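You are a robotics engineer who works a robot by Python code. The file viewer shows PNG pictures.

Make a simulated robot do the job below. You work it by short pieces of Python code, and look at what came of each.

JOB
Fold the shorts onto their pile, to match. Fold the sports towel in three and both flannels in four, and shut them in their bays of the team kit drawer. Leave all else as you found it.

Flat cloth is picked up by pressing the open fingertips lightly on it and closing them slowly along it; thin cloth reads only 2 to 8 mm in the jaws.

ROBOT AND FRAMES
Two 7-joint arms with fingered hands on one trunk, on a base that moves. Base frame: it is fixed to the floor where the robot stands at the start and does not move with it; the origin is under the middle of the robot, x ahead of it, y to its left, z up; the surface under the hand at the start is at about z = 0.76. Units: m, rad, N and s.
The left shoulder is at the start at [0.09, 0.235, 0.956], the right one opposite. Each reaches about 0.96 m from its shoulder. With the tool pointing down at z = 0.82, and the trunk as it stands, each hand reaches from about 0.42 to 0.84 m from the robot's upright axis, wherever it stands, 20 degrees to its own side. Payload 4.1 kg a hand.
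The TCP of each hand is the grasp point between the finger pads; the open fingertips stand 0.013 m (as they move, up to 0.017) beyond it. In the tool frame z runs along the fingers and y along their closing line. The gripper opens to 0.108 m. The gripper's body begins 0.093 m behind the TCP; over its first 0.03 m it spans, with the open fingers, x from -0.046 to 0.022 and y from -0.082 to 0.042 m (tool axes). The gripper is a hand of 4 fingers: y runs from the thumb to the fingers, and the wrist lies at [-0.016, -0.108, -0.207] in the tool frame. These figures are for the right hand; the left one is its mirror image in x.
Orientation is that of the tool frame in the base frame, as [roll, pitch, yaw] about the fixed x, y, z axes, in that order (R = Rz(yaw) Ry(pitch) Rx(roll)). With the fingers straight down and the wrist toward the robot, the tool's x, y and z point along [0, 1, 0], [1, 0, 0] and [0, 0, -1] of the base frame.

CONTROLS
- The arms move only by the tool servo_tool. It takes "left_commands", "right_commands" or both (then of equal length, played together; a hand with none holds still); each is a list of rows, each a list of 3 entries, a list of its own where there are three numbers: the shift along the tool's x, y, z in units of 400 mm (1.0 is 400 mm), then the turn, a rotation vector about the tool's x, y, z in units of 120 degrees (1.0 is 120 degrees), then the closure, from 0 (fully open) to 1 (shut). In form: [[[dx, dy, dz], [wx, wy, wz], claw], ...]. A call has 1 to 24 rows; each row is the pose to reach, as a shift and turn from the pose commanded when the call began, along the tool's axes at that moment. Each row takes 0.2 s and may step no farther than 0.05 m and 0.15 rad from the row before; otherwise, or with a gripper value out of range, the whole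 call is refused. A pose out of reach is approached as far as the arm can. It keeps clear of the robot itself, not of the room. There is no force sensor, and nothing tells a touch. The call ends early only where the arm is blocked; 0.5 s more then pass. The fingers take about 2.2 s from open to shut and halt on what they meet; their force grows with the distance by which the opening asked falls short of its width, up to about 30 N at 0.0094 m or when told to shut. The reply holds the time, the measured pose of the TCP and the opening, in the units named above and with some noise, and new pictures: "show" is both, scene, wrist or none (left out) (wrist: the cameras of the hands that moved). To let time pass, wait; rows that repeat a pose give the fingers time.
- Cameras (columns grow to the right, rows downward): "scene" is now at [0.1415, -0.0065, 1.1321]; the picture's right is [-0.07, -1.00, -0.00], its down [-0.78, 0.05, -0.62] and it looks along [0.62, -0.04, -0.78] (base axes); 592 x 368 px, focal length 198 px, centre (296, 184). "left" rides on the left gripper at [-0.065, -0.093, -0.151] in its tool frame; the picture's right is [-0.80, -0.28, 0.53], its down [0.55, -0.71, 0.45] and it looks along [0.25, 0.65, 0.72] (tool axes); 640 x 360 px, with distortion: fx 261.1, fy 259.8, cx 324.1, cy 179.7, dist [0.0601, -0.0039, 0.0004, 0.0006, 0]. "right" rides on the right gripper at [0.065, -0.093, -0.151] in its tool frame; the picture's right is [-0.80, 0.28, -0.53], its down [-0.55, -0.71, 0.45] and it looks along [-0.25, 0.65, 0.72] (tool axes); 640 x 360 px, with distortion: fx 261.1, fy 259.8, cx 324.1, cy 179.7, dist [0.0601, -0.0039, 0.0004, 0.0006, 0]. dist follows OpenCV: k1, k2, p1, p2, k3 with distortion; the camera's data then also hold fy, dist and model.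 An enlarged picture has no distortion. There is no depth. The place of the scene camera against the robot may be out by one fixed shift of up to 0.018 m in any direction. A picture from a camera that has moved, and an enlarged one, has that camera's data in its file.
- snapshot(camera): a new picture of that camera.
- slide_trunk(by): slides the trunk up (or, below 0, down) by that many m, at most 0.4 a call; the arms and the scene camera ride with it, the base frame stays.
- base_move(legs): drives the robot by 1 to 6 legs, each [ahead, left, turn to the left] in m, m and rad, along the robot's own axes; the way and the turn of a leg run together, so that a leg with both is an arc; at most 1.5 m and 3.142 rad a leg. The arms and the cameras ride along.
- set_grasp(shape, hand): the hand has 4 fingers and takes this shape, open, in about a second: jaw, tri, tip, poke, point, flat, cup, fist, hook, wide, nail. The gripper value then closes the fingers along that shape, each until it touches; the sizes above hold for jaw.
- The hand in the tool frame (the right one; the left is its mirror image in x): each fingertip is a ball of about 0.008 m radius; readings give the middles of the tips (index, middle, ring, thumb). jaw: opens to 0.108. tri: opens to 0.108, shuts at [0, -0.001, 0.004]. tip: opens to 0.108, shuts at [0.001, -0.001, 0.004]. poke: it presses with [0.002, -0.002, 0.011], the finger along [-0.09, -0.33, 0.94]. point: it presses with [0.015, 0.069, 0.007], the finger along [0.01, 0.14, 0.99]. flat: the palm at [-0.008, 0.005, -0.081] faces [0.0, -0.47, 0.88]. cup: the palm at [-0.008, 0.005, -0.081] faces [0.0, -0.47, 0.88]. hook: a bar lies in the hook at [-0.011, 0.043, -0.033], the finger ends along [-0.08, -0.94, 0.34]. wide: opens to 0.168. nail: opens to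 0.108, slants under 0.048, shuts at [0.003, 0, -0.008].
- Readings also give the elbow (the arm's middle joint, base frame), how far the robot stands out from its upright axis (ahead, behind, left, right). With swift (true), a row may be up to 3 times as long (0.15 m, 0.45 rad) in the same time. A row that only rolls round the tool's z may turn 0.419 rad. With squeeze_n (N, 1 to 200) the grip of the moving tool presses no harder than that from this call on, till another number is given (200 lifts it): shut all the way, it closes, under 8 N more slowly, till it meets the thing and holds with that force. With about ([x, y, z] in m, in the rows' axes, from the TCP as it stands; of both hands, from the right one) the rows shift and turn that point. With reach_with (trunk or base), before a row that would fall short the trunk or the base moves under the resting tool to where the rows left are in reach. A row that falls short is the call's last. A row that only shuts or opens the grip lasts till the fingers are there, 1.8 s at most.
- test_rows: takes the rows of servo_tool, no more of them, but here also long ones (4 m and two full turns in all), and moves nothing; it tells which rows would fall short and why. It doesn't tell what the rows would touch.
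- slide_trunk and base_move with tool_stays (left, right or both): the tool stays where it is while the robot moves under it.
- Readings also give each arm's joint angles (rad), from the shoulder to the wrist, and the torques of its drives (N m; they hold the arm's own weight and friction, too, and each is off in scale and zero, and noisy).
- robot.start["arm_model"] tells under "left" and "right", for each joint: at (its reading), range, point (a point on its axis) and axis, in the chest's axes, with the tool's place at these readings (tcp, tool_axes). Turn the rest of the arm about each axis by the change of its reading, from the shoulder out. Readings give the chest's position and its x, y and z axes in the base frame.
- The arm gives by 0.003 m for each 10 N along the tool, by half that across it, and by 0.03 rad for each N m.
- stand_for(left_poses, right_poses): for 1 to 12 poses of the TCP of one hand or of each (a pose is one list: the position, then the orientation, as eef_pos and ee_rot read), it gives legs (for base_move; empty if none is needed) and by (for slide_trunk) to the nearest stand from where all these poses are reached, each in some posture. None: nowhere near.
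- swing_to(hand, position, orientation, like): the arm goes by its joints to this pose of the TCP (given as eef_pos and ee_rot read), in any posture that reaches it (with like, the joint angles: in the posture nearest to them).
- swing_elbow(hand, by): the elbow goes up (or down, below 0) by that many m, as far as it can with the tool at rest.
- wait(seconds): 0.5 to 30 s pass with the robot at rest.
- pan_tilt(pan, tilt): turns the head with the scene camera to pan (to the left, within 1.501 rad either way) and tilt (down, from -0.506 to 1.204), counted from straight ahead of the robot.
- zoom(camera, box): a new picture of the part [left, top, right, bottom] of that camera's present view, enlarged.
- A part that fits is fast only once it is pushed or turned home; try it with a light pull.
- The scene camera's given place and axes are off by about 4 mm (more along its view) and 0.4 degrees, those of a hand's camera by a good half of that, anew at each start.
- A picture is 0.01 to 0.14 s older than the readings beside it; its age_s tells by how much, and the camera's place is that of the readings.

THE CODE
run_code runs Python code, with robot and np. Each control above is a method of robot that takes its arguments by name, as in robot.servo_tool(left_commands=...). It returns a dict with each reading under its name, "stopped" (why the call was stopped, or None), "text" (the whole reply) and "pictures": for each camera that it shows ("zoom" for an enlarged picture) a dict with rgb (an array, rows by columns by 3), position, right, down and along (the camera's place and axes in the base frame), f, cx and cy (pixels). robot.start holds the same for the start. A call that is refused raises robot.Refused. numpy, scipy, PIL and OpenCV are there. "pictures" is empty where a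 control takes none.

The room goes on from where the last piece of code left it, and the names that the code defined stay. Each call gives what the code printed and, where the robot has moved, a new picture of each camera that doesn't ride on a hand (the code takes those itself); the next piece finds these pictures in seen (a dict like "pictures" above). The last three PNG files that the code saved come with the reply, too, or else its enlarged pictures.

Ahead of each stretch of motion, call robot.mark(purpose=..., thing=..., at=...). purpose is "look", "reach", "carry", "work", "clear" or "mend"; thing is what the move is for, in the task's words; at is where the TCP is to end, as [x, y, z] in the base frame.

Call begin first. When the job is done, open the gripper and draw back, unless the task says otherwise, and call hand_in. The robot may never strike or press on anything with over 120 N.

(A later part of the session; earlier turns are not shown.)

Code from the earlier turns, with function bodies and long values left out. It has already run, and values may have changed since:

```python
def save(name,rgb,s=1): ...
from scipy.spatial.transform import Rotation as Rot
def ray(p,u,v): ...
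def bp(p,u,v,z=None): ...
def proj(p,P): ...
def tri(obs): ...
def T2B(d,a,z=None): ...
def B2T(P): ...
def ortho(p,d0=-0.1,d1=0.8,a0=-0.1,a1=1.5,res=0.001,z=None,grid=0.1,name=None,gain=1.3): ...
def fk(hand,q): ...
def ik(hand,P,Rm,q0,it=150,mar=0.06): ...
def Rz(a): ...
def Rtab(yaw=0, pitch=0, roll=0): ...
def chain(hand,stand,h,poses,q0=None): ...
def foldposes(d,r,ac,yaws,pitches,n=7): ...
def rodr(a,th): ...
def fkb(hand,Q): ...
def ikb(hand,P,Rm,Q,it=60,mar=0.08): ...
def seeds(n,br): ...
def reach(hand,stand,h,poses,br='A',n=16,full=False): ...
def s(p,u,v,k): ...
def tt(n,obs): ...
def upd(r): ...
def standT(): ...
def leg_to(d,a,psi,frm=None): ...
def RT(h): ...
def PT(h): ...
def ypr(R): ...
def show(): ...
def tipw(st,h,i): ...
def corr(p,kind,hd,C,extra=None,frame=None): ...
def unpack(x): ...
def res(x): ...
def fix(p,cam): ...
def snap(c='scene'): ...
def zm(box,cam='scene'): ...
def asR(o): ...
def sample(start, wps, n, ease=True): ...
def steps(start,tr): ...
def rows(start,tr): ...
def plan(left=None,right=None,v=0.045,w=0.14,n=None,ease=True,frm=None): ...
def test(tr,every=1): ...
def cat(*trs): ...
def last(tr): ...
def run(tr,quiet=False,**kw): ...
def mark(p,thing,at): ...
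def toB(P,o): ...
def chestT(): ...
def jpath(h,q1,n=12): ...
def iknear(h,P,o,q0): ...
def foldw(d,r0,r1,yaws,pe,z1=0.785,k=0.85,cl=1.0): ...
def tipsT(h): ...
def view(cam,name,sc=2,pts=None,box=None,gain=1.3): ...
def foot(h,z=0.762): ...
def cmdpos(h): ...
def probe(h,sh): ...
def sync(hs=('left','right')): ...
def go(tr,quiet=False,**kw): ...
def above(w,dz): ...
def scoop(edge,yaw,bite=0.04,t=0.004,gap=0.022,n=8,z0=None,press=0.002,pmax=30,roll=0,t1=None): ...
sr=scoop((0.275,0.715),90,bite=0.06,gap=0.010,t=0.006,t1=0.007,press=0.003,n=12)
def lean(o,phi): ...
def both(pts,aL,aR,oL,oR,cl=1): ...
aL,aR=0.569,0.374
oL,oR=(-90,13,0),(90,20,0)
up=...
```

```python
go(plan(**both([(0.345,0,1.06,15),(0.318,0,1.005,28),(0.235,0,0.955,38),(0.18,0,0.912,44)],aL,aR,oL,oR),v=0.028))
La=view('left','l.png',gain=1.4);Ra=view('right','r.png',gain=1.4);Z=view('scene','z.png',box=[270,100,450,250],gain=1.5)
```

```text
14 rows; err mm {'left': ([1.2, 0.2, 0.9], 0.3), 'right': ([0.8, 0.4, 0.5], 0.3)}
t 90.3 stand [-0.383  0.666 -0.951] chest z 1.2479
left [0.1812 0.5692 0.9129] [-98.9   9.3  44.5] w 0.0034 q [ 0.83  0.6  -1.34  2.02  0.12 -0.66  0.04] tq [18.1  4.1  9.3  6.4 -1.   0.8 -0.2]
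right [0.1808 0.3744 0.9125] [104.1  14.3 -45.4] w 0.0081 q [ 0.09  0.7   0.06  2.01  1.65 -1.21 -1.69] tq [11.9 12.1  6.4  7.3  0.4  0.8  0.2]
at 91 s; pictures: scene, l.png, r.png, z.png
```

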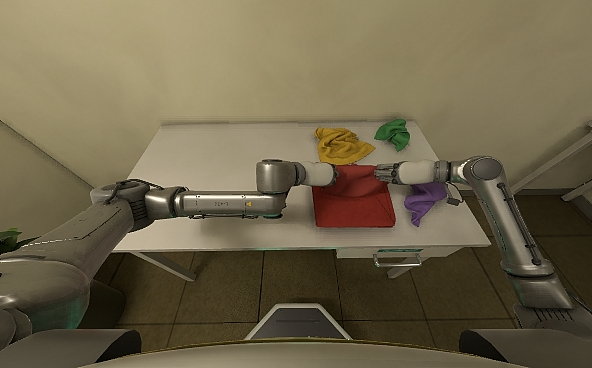

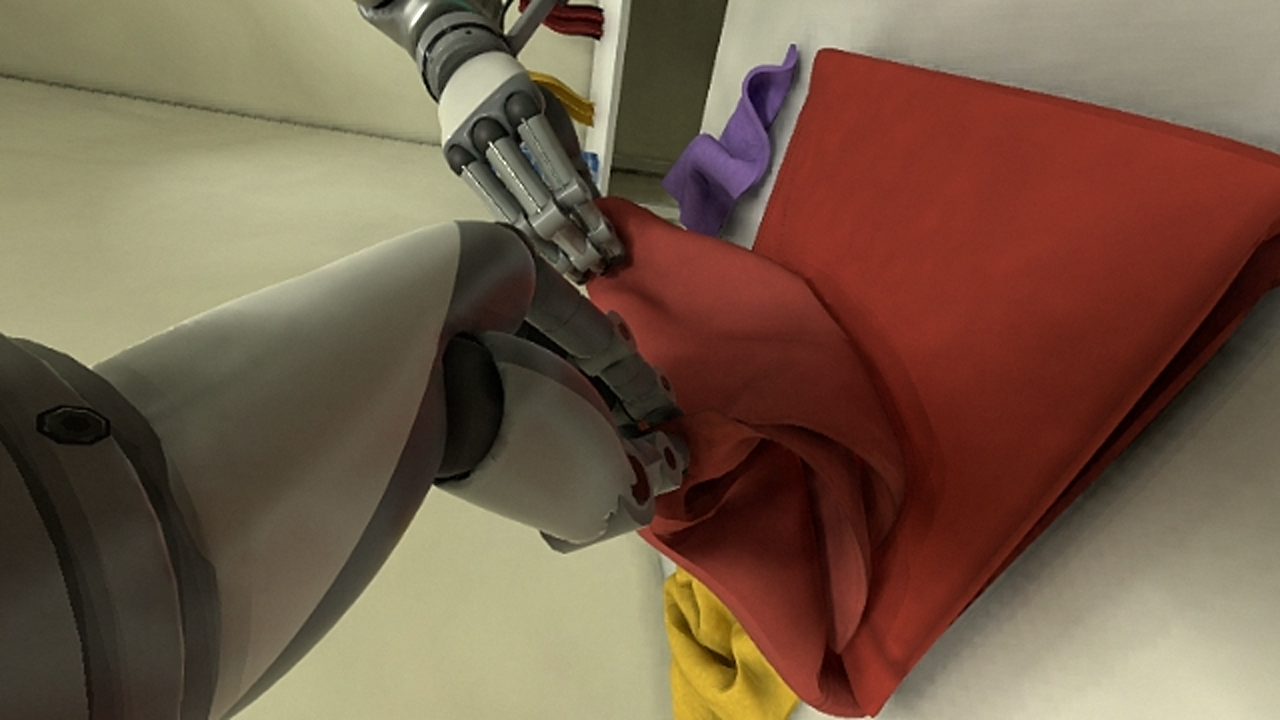

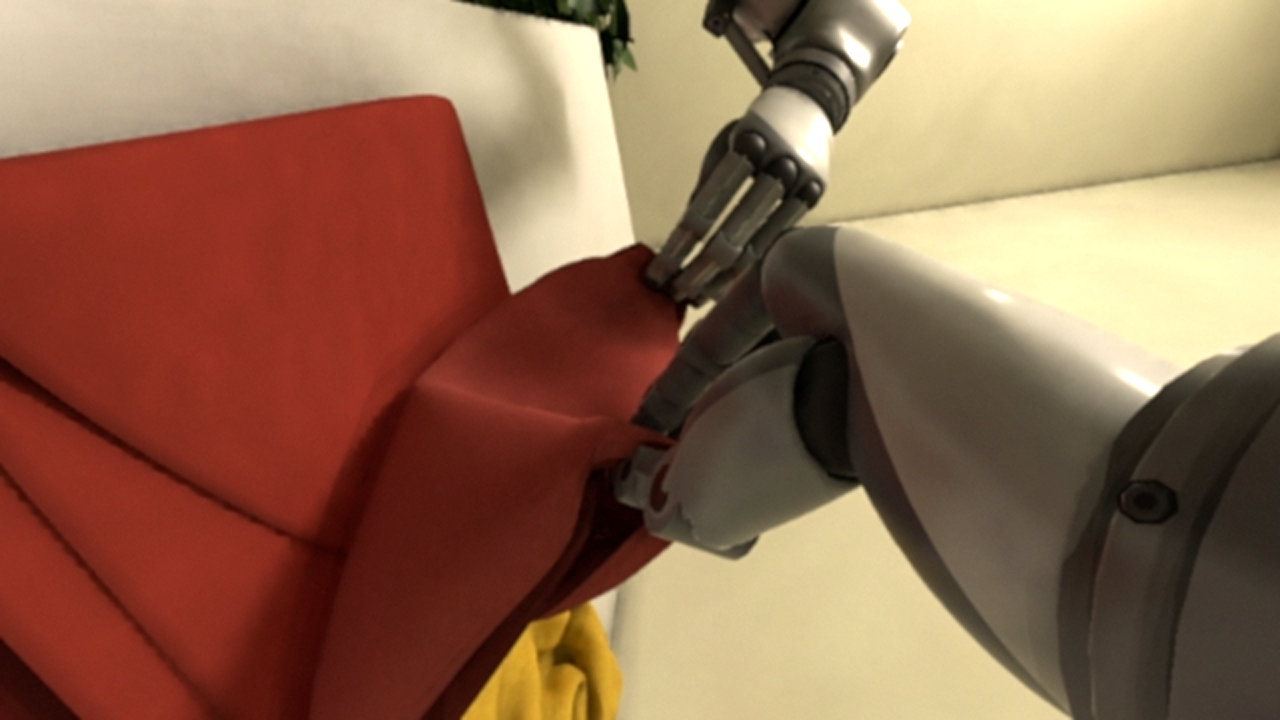

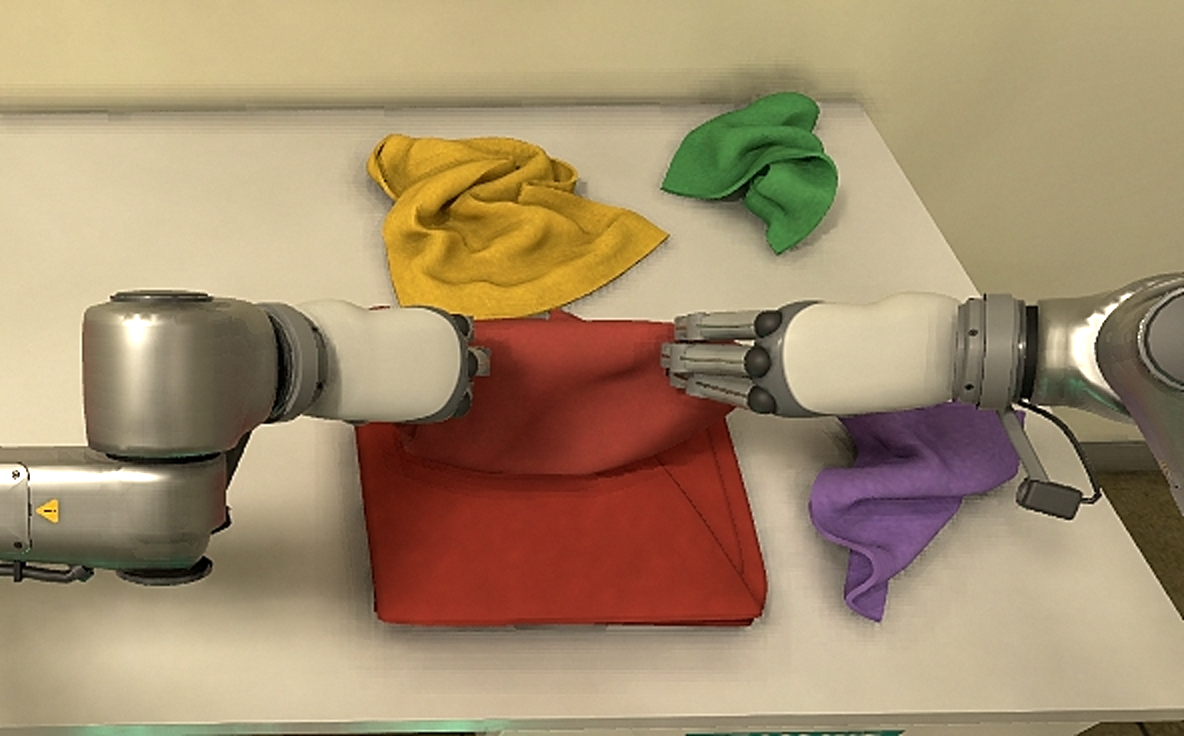

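```python
go(plan(**both([(0.125,0,0.865,53),(0.075,0,0.822,60)],aL,aR-0.002,oL,oR),v=0.025))
La=view('left','l.png',gain=1.4);Ra=view('right','r.png',gain=1.4);Z=view('scene','z.png',box=[280,130,430,250],gain=1.6)
```

```text
7 rows; err mm {'left': ([-0.3, 0.7, -0.1], 0.3), 'right': ([-1.8, 0.6, -1.4], 0.5)}
t 92.5 stand [-0.383  0.666 -0.951] chest z 1.2463
left [0.0747 0.5697 0.8219] [-101.3    6.3   60.4] w 0.0028 q [ 0.34  0.48 -1.34  1.93 -0.59 -0.56 -0.04] tq [ 9.6  1.2  3.5  8.8 -0.7  0.7  0. ]
right [0.0732 0.3726 0.8206] [107.2  10.2 -61.3] w 0.0082 q [-0.29  0.54  0.14  2.07  1.72 -1.12 -2.28] tq [ 4.4 10.   4.8  8.4  0.7  0.2  0.3]
at 93 s; pictures: scene, l.png, r.png, z.png
```

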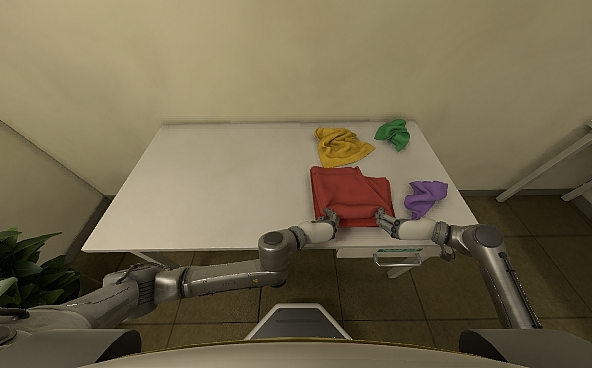

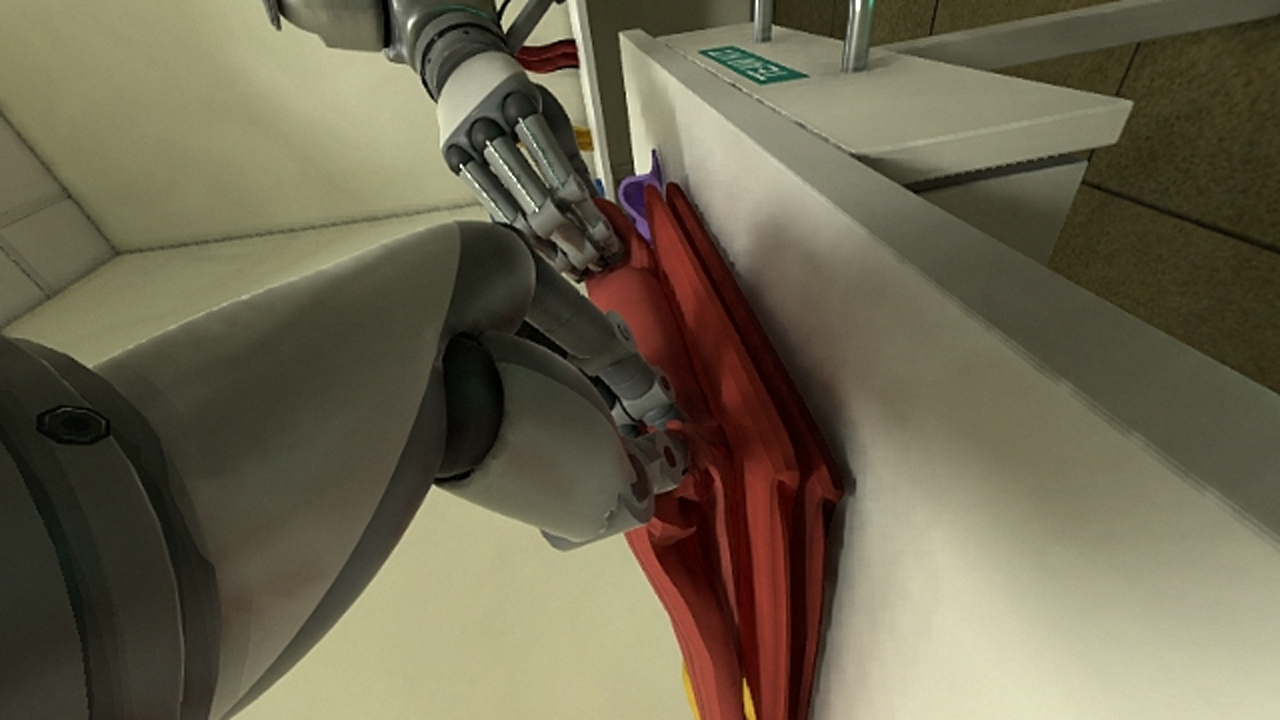

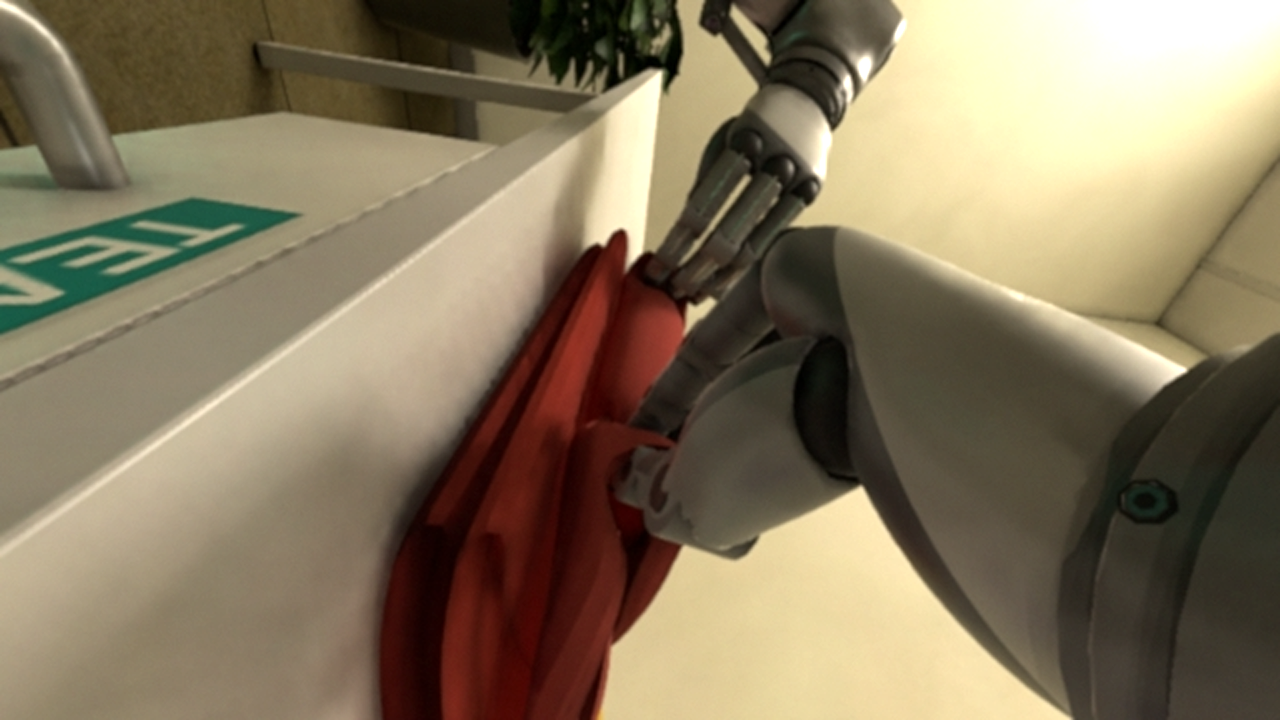

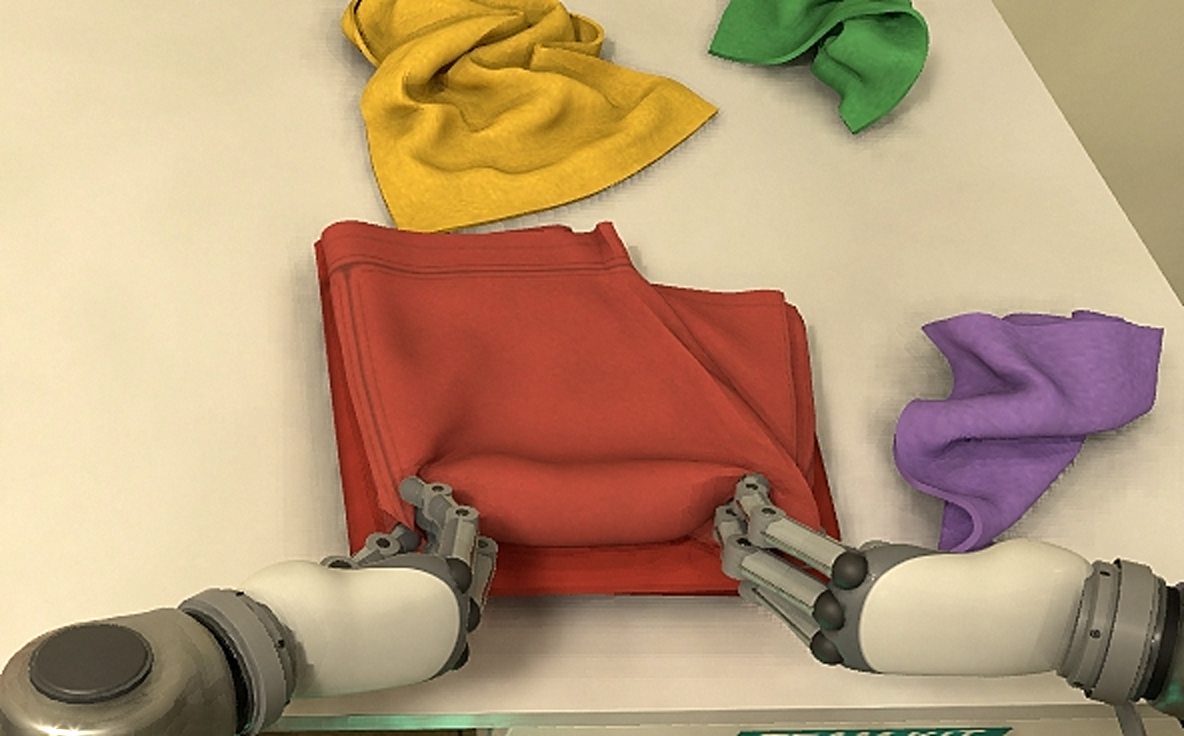

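```python
PL,PR=lean(oL,60),lean(oR,60)
t1=plan(left=[([0.060,0.575,0.820],PL,1)],right=[([0.060,0.374,0.820],PR,1)],n=3)
t2=plan(left=[([0.056,0.590,0.822],PL,0.68)],right=[([0.055,0.358,0.822],PR,0.68)],n=5,frm=last(t1),ease=False)
t3=plan(left=[([0.025,0.612,0.836],PL,0.62,0.25),([0.02,0.66,0.88],lean(oL,50),0.6,0.55),([0.06,0.74,0.94],lean((-80,5,0),25),0.55,1)],right=[([0.028,0.325,0.834],PR,0.62,0.25),([0.01,0.28,0.88],lean(oR,50),0.6,0.55),([0.04,0.22,0.94],lean((70,8,0),25),0.55,1)],v=0.03,frm=last(t2))
go(t1,True);mark('clear','shorts',[0.06,0.74,0.94]);go(cat(t2,t3))
Z=view('scene','z.png',box=[280,130,430,250],gain=1.6);ortho(Z,d0=0,d1=0.4,a0=0.2,a1=0.7,res=0.0005,z=0.80,grid=0.05,name='o2.png',gain=1.8);La=view('left','l.png',gain=1.4)
```

```text
17 rows; err mm {'left': ([-1.2, -1.2, -0.7], 0.2), 'right': ([-0.4, -0.2, -0.2], 0.0)}
t 98.3 stand [-0.383  0.666 -0.951] chest z 1.2459
left [0.0588 0.7388 0.9393] [-83.    8.7  25.1] w 0.0475 q [ 0.96  1.13 -1.64  2.51  0.02 -0.73  0.62] tq [13.4  7.9  7.   4.9 -0.9  0.6 -0.1]
right [0.0396 0.2198 0.9398] [ 75.1  15.6 -24.3] w 0.0464 q [-0.41  1.    0.44  2.18  1.82 -1.08 -1.29] tq [ 2.8 15.4  8.4  5.   0.   0.7  0.1]
at 98 s; pictures: scene, z.png, o2.png, l.png
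```

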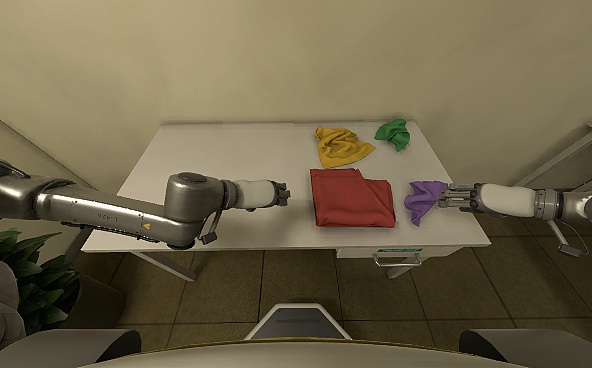

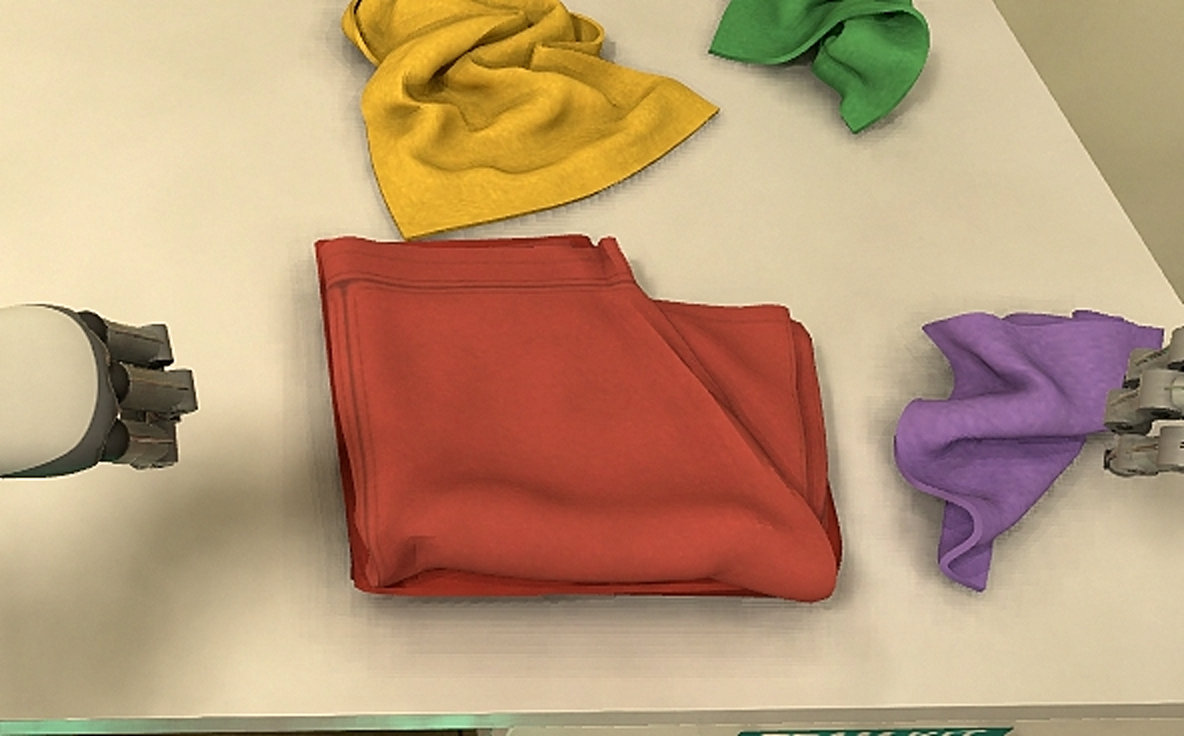

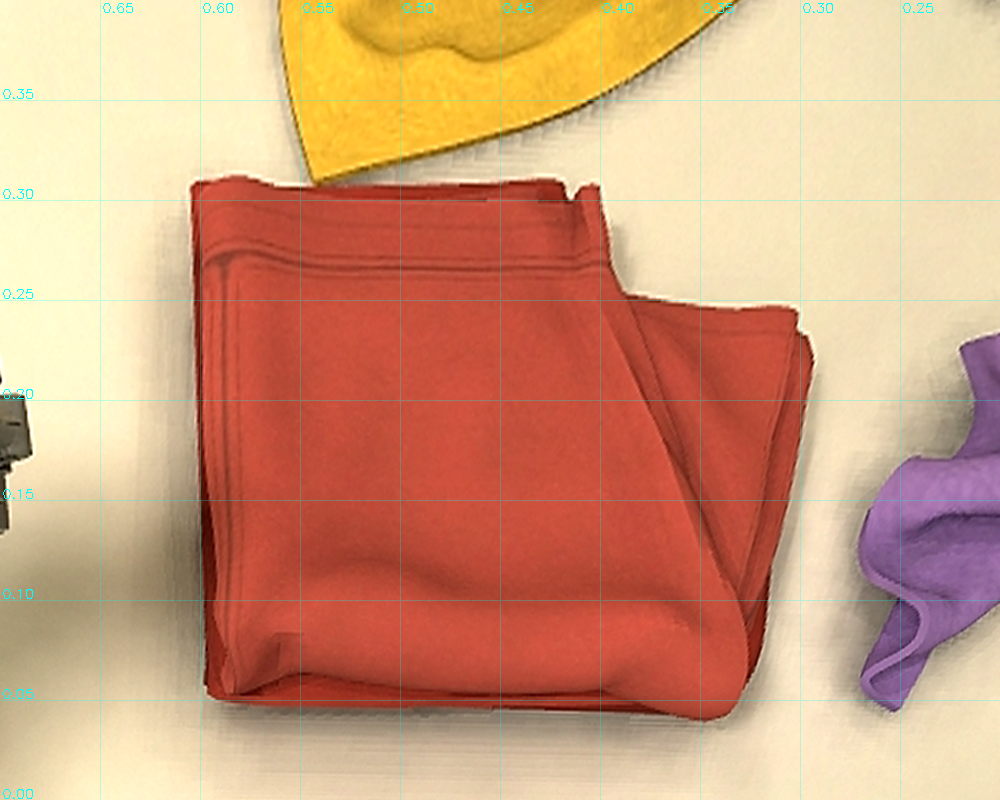

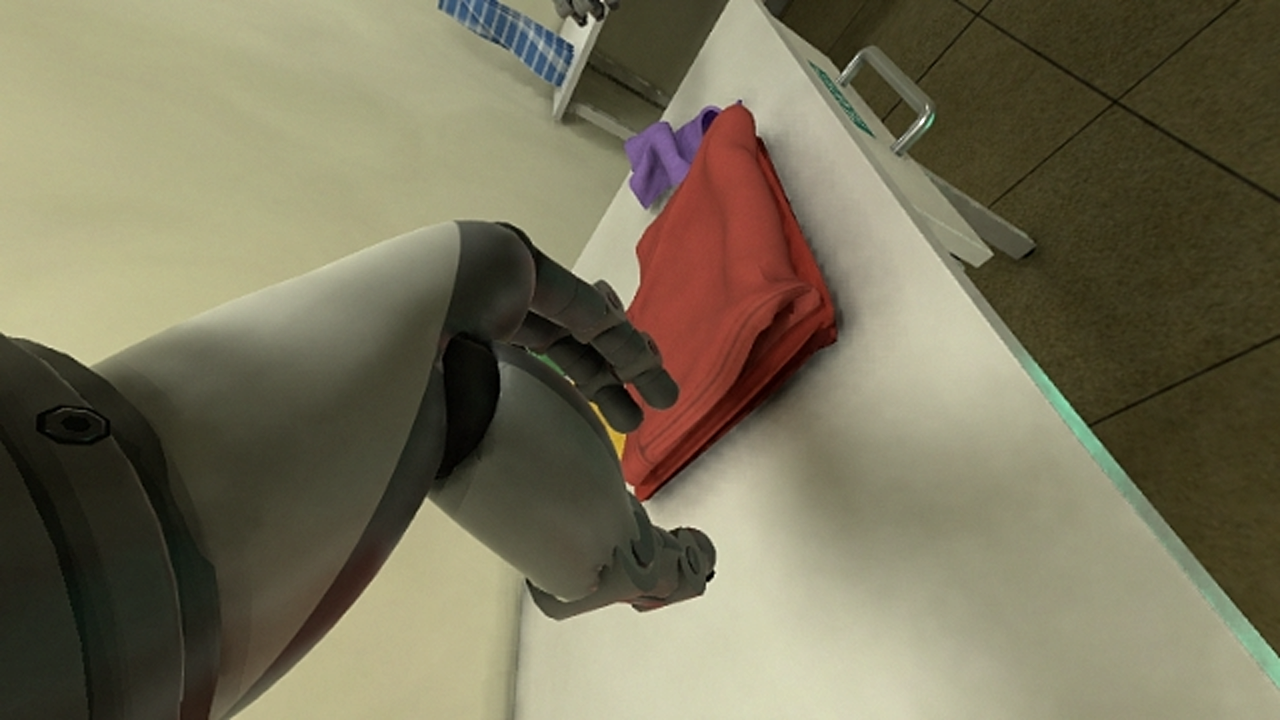

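```python
Zy=view('scene','z.png',box=[305,112,420,182],gain=1.5);ortho(Zy,d0=0.28,d1=0.72,a0=0.0,a1=0.65,res=0.0006,z=0.760,grid=0.05,name='o2.png',gain=1.6)
for stand,h in [((-0.27,0.42,12),0.3),((-0.27,0.45,0),0.3),((-0.27,0.55,0),0.3),((-0.27,0.55,0),0.2),((-0.27,0.55,10),0.3),((-0.27,0.666,0),0.2)]:
    print(stand,h,reach('left',stand,h,[([0.38,0.53,0.772],Rtab(-70,8)),([0.38,0.51,0.772],Rtab(-70,25)),([0.3,0.56,1.35],Rtab(-60,25))],'A',24),reach('right',stand,h,[([0.485,0.29,0.772],Rtab(80,8)),([0.485,0.31,0.772],Rtab(80,25)),([0.485,0.31,0.772],Rtab(60,25)),([0.3,0.3,1.35],Rtab(60,25))],'A',24))
```

```text
(-0.27, 0.42, 12) 0.3 [0, 0, 0] [0, 0, 0, 0]
(-0.27, 0.45, 0) 0.3 [0, 0, 0] [0, 13, 0, 0]
(-0.27, 0.55, 0) 0.3 [0, 0, 0] [13, 29, 0, 0]
(-0.27, 0.55, 0) 0.2 [0, 0, 0] [0, 0, 0, 0]
(-0.27, 0.55, 10) 0.3 [0, 0, 0] [0, 2, 0, 0]
(-0.27, 0.666, 0) 0.2 [0, 0, 0] [14, 27, 0, 0]
at 98 s; pictures: z.png, o2.png
```

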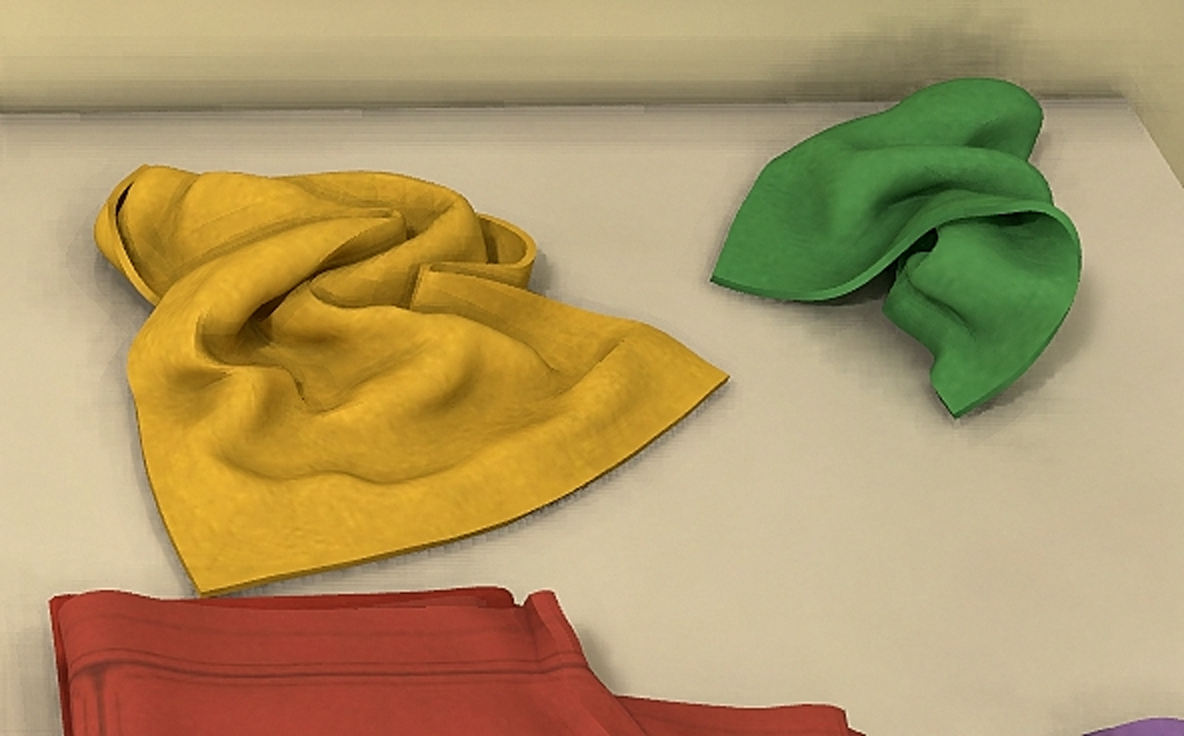

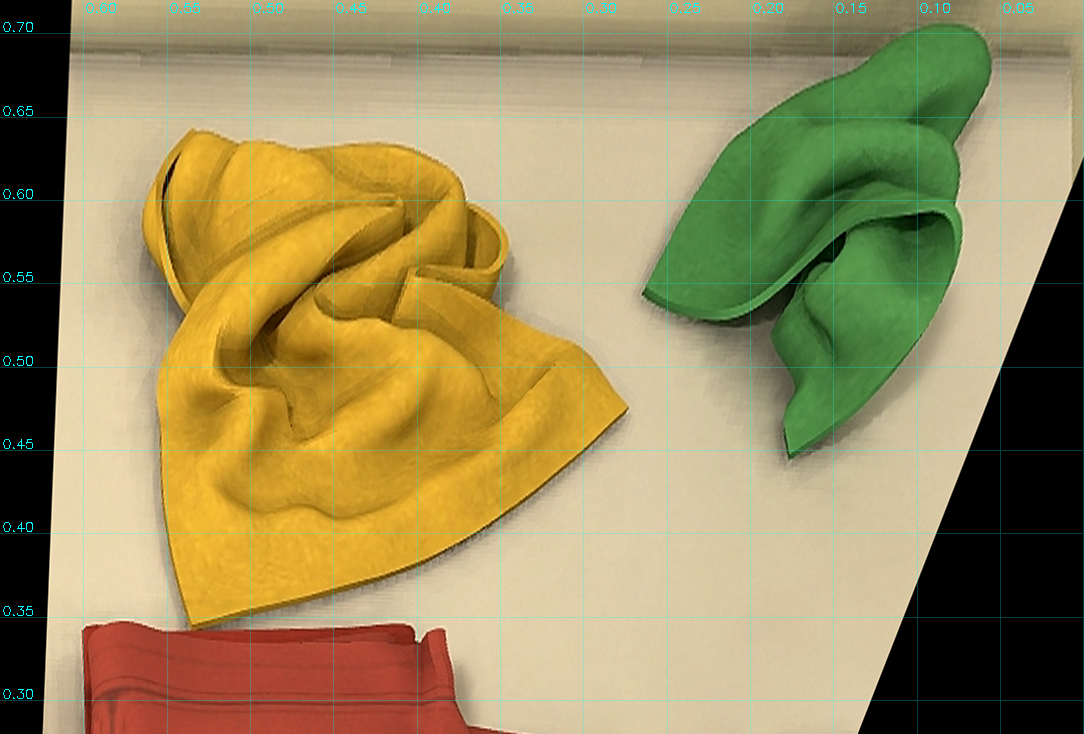

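```python
mark('reach','sports towel',[0.375,0.53,0.772])
r=upd(robot.base_move(legs=[leg_to(-0.265,0.48,12)]));sync()
sl=scoop((0.372,0.543),-76,bite=0.042,gap=0.018,t=0.0,t1=0.004,press=0.003,n=10);sr=scoop((0.476,0.274),78,bite=0.05,gap=0.016,t=0.0,t1=0.004,press=0.003,n=10)
t1=plan(left=[above(sl[0],0.10),above(sl[0],0.03)],right=[above(sr[0],0.10),above(sr[0],0.03)],v=0.045)
go(t1)
La=view('left','l.png',gain=1.4,pts=foot('left',0.76));Ra=view('right','r.png',gain=1.4,pts=foot('right',0.76))
```

```text
14 rows; err mm {'left': ([-1.0, -0.2, 0.9], 0.3), 'right': ([-3.1, 0.1, -0.7], 0.3)}
t 104.5 stand [-0.262  0.487 11.883] chest z 1.244
left [0.3738 0.5312 0.8014] [-75.8   0.8  -0.1] w 0.0448 q [ 1.65  0.24 -2.46  1.31  0.89  0.36  0.84] tq [24.7  7.5  5.  -3.6  0.2  0.7 -0.1]
right [0.4765 0.2907 0.7998] [77.9  1.   0.2] w 0.0476 q [ 0.62  0.76 -0.46  1.3   1.44 -1.21 -0.94] tq [23.4 12.1  7.3  6.2 -0.2  0.4  0.2]
at 105 s; pictures: scene, l.png, r.png
```

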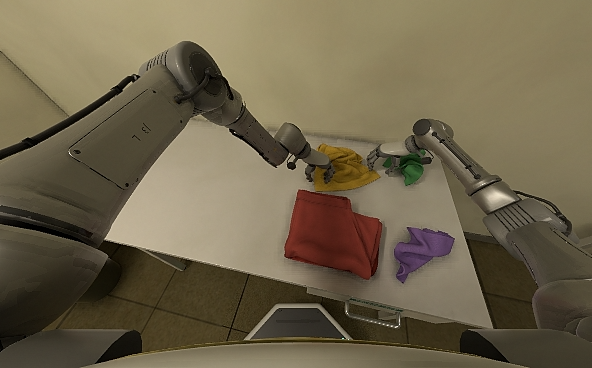

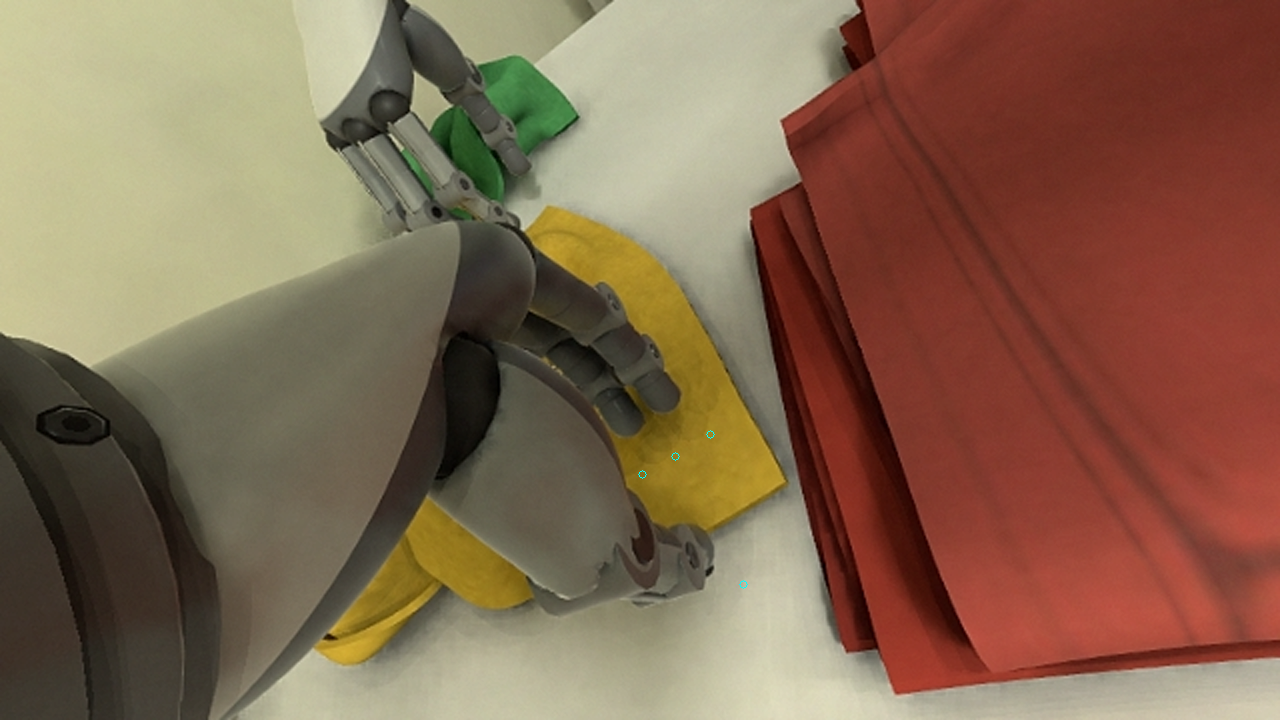

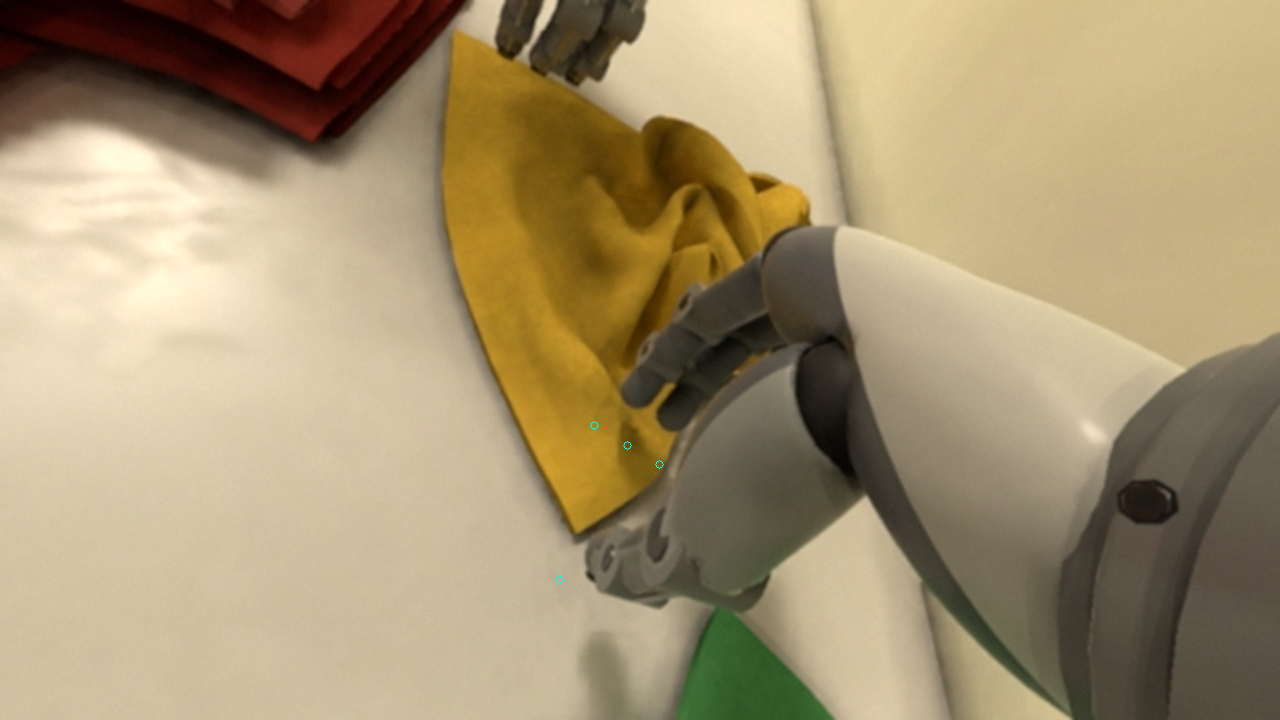

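```python
t1=plan(left=[sl[0]],right=[sr[0]],v=0.012)
t2=dict(left=sl[1:],right=sr[1:])
up=plan(left=[([0.385,0.512,0.86],(-72,15,0),1),([0.38,0.55,1.1],(-62,15,0),1),([0.33,0.58,1.36],(-50,25,0),1)],right=[([0.48,0.305,0.86],(74,15,0),1),([0.44,0.31,1.1],(66,15,0),1),([0.38,0.33,1.36],(60,25,0),1)],frm=last(t2))
r=test(cat(t1,t2,up))
if 'every row' in r['text']:
    go(t1);print(np.round(tipsT('left'),4),np.round(tipsT('right'),4))
    go(t2);print(np.round(tipsT('left'),4),np.round(tipsT('right'),4))
    La=view('left','l.png',gain=1.4,box=[230,150,490,310]);Ra=view('right','r.png',gain=1.4,box=[180,150,440,310])
```

```text
16 of 32 rows: every row is in reach
left fingertips at the last pose, as now bent (base frame): [[0.865, 0.095, 1.369], [0.883, 0.101, 1.369], [0.9, 0.107, 1.372], [0.858, 0.15, 1.344]]
right fingertips at the last pose, as now bent (base frame): [[0.838, -0.1, 1.37], [0.85, -0.115, 1.369], [0.86, -0.13, 1.374], [0.799, -0.146, 1.344]]
4 rows; err mm {'left': ([-0.0, -0.6, 3.8], 0.5), 'right': ([-2.2, 0.4, 4.5], 0.5)}
t 105.8 stand [-0.262  0.487 11.883] chest z 1.2451
left [0.3749 0.5308 0.7743] [-75.8   1.4  -0. ] w 0.0448 q [ 1.55  0.24 -2.42  1.2   0.73  0.37  0.94] tq [19.8  6.7  2.  -2.5 -0.  -0.6 -0.2]
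right [0.4773 0.2909 0.775 ] [78.   1.3  0.2] w 0.0477 q [ 0.62  0.72 -0.47  1.21  1.44 -1.18 -1.  ] tq [19.9 10.9  5.7  5.4 -0.3  0.1  0.1]
[[0.3735 0.5007 0.7704]
 [0.3919 0.5044 0.7709]
 [0.4097 0.507  0.7736]
 [0.3706 0.5607 0.7708]] [[0.4754 0.3242 0.7716]
 [0.4942 0.3206 0.7716]
 [0.5111 0.3175 0.7759]
 [0.4736 0.2591 0.7714]]
12 rows; err mm {'left': ([-0.6, -0.2, 1.3], 0.3), 'right': ([0.9, -0.0, 3.4], 0.2)}
t 109.1 stand [-0.262  0.487 11.883] chest z 1.2449
left [0.379  0.5124 0.7737] [-76.   14.4  -0.3] w 0.0033 q [ 1.39  0.32 -2.21  1.16  0.72  0.43  0.76] tq [22.8  5.   5.1 -2.5  0.1  0.6 -0. ]
right [0.485  0.3124 0.7758] [77.9 14.4  0. ] w 0.0 q [ 0.59  0.68 -0.34  1.13  1.61 -1.15 -1.19] tq [19.8 11.9  5.5  5.5 -0.3  0.1  0.1]
[[0.3655 0.4999 0.7726]
 [0.391  0.5031 0.7726]
 [0.4059 0.513  0.7751]
 [0.3764 0.5113 0.7737]] [[0.4778 0.3204 0.7717]
 [0.4955 0.3142 0.7723]
 [0.512  0.3077 0.7757]
 [0.4827 0.3111 0.7717]]
at 110 s; pictures: scene, l.png, r.png
```

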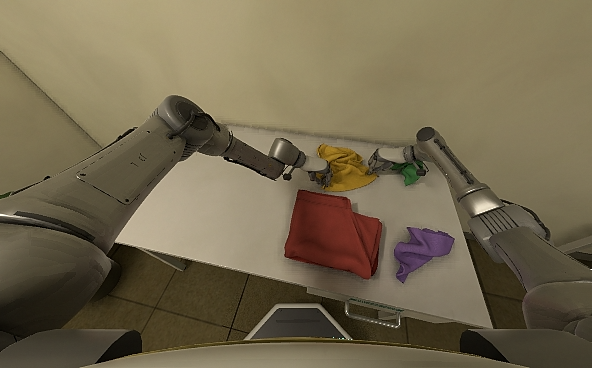

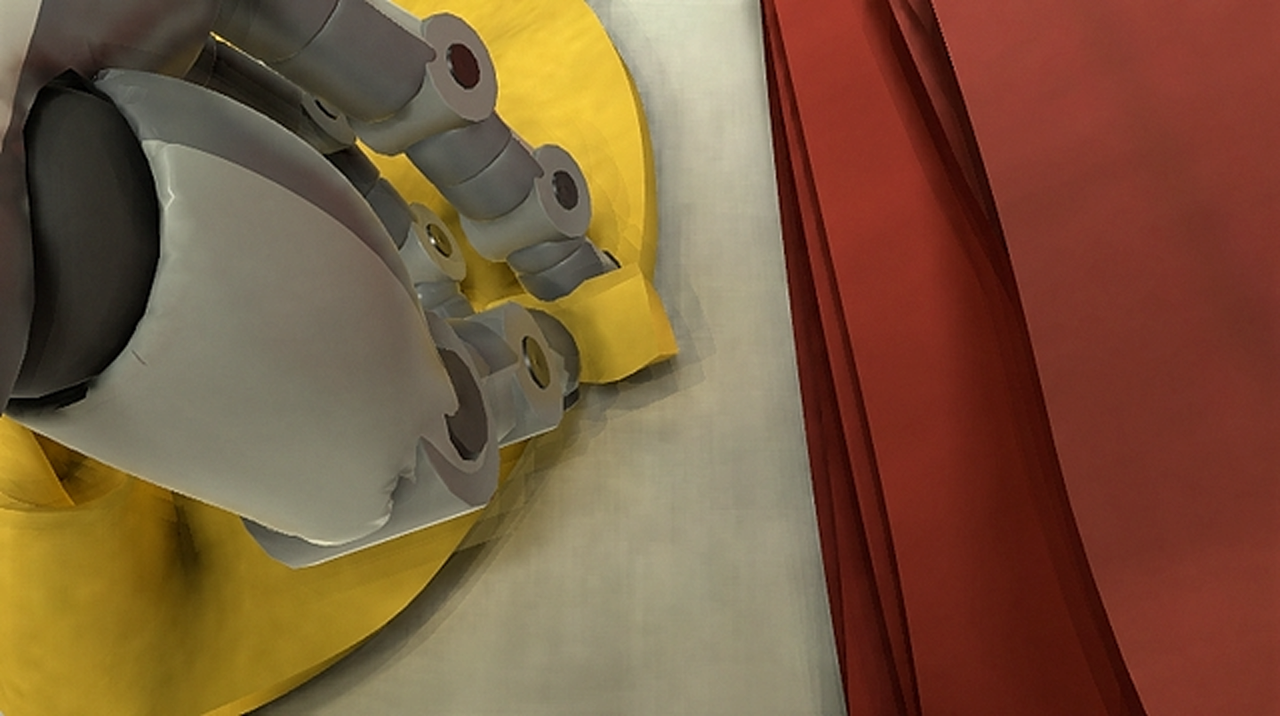

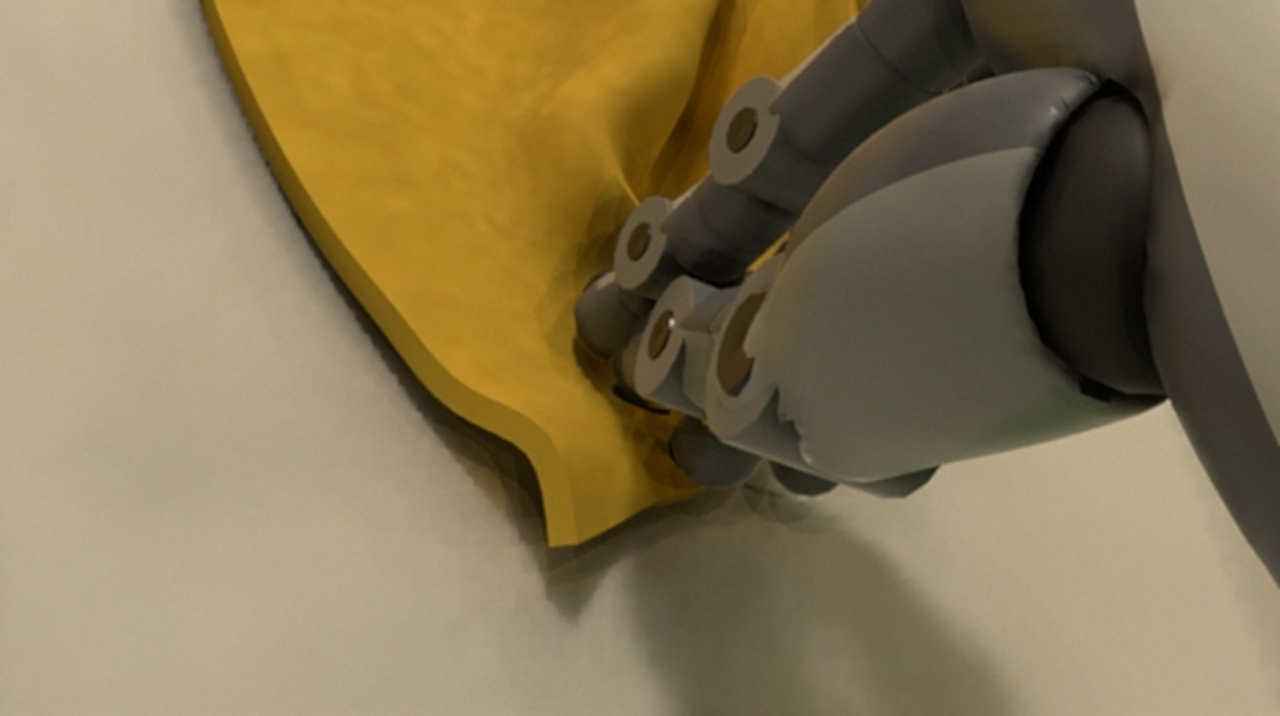

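```python
Ra=snap('right');ortho(Ra,d0=0.38,d1=0.58,a0=0.22,a1=0.45,res=0.00025,z=0.764,grid=0.02,name='o1.png',gain=1.5)
Zy=view('scene','z.png',box=[340,140,420,200],gain=1.5);ortho(Zy,d0=0.38,d1=0.58,a0=0.22,a1=0.45,res=0.00025,z=0.764,grid=0.02,name='o2.png',gain=1.5);
```

```text
at 110 s; pictures: o1.png, z.png, o2.png
```

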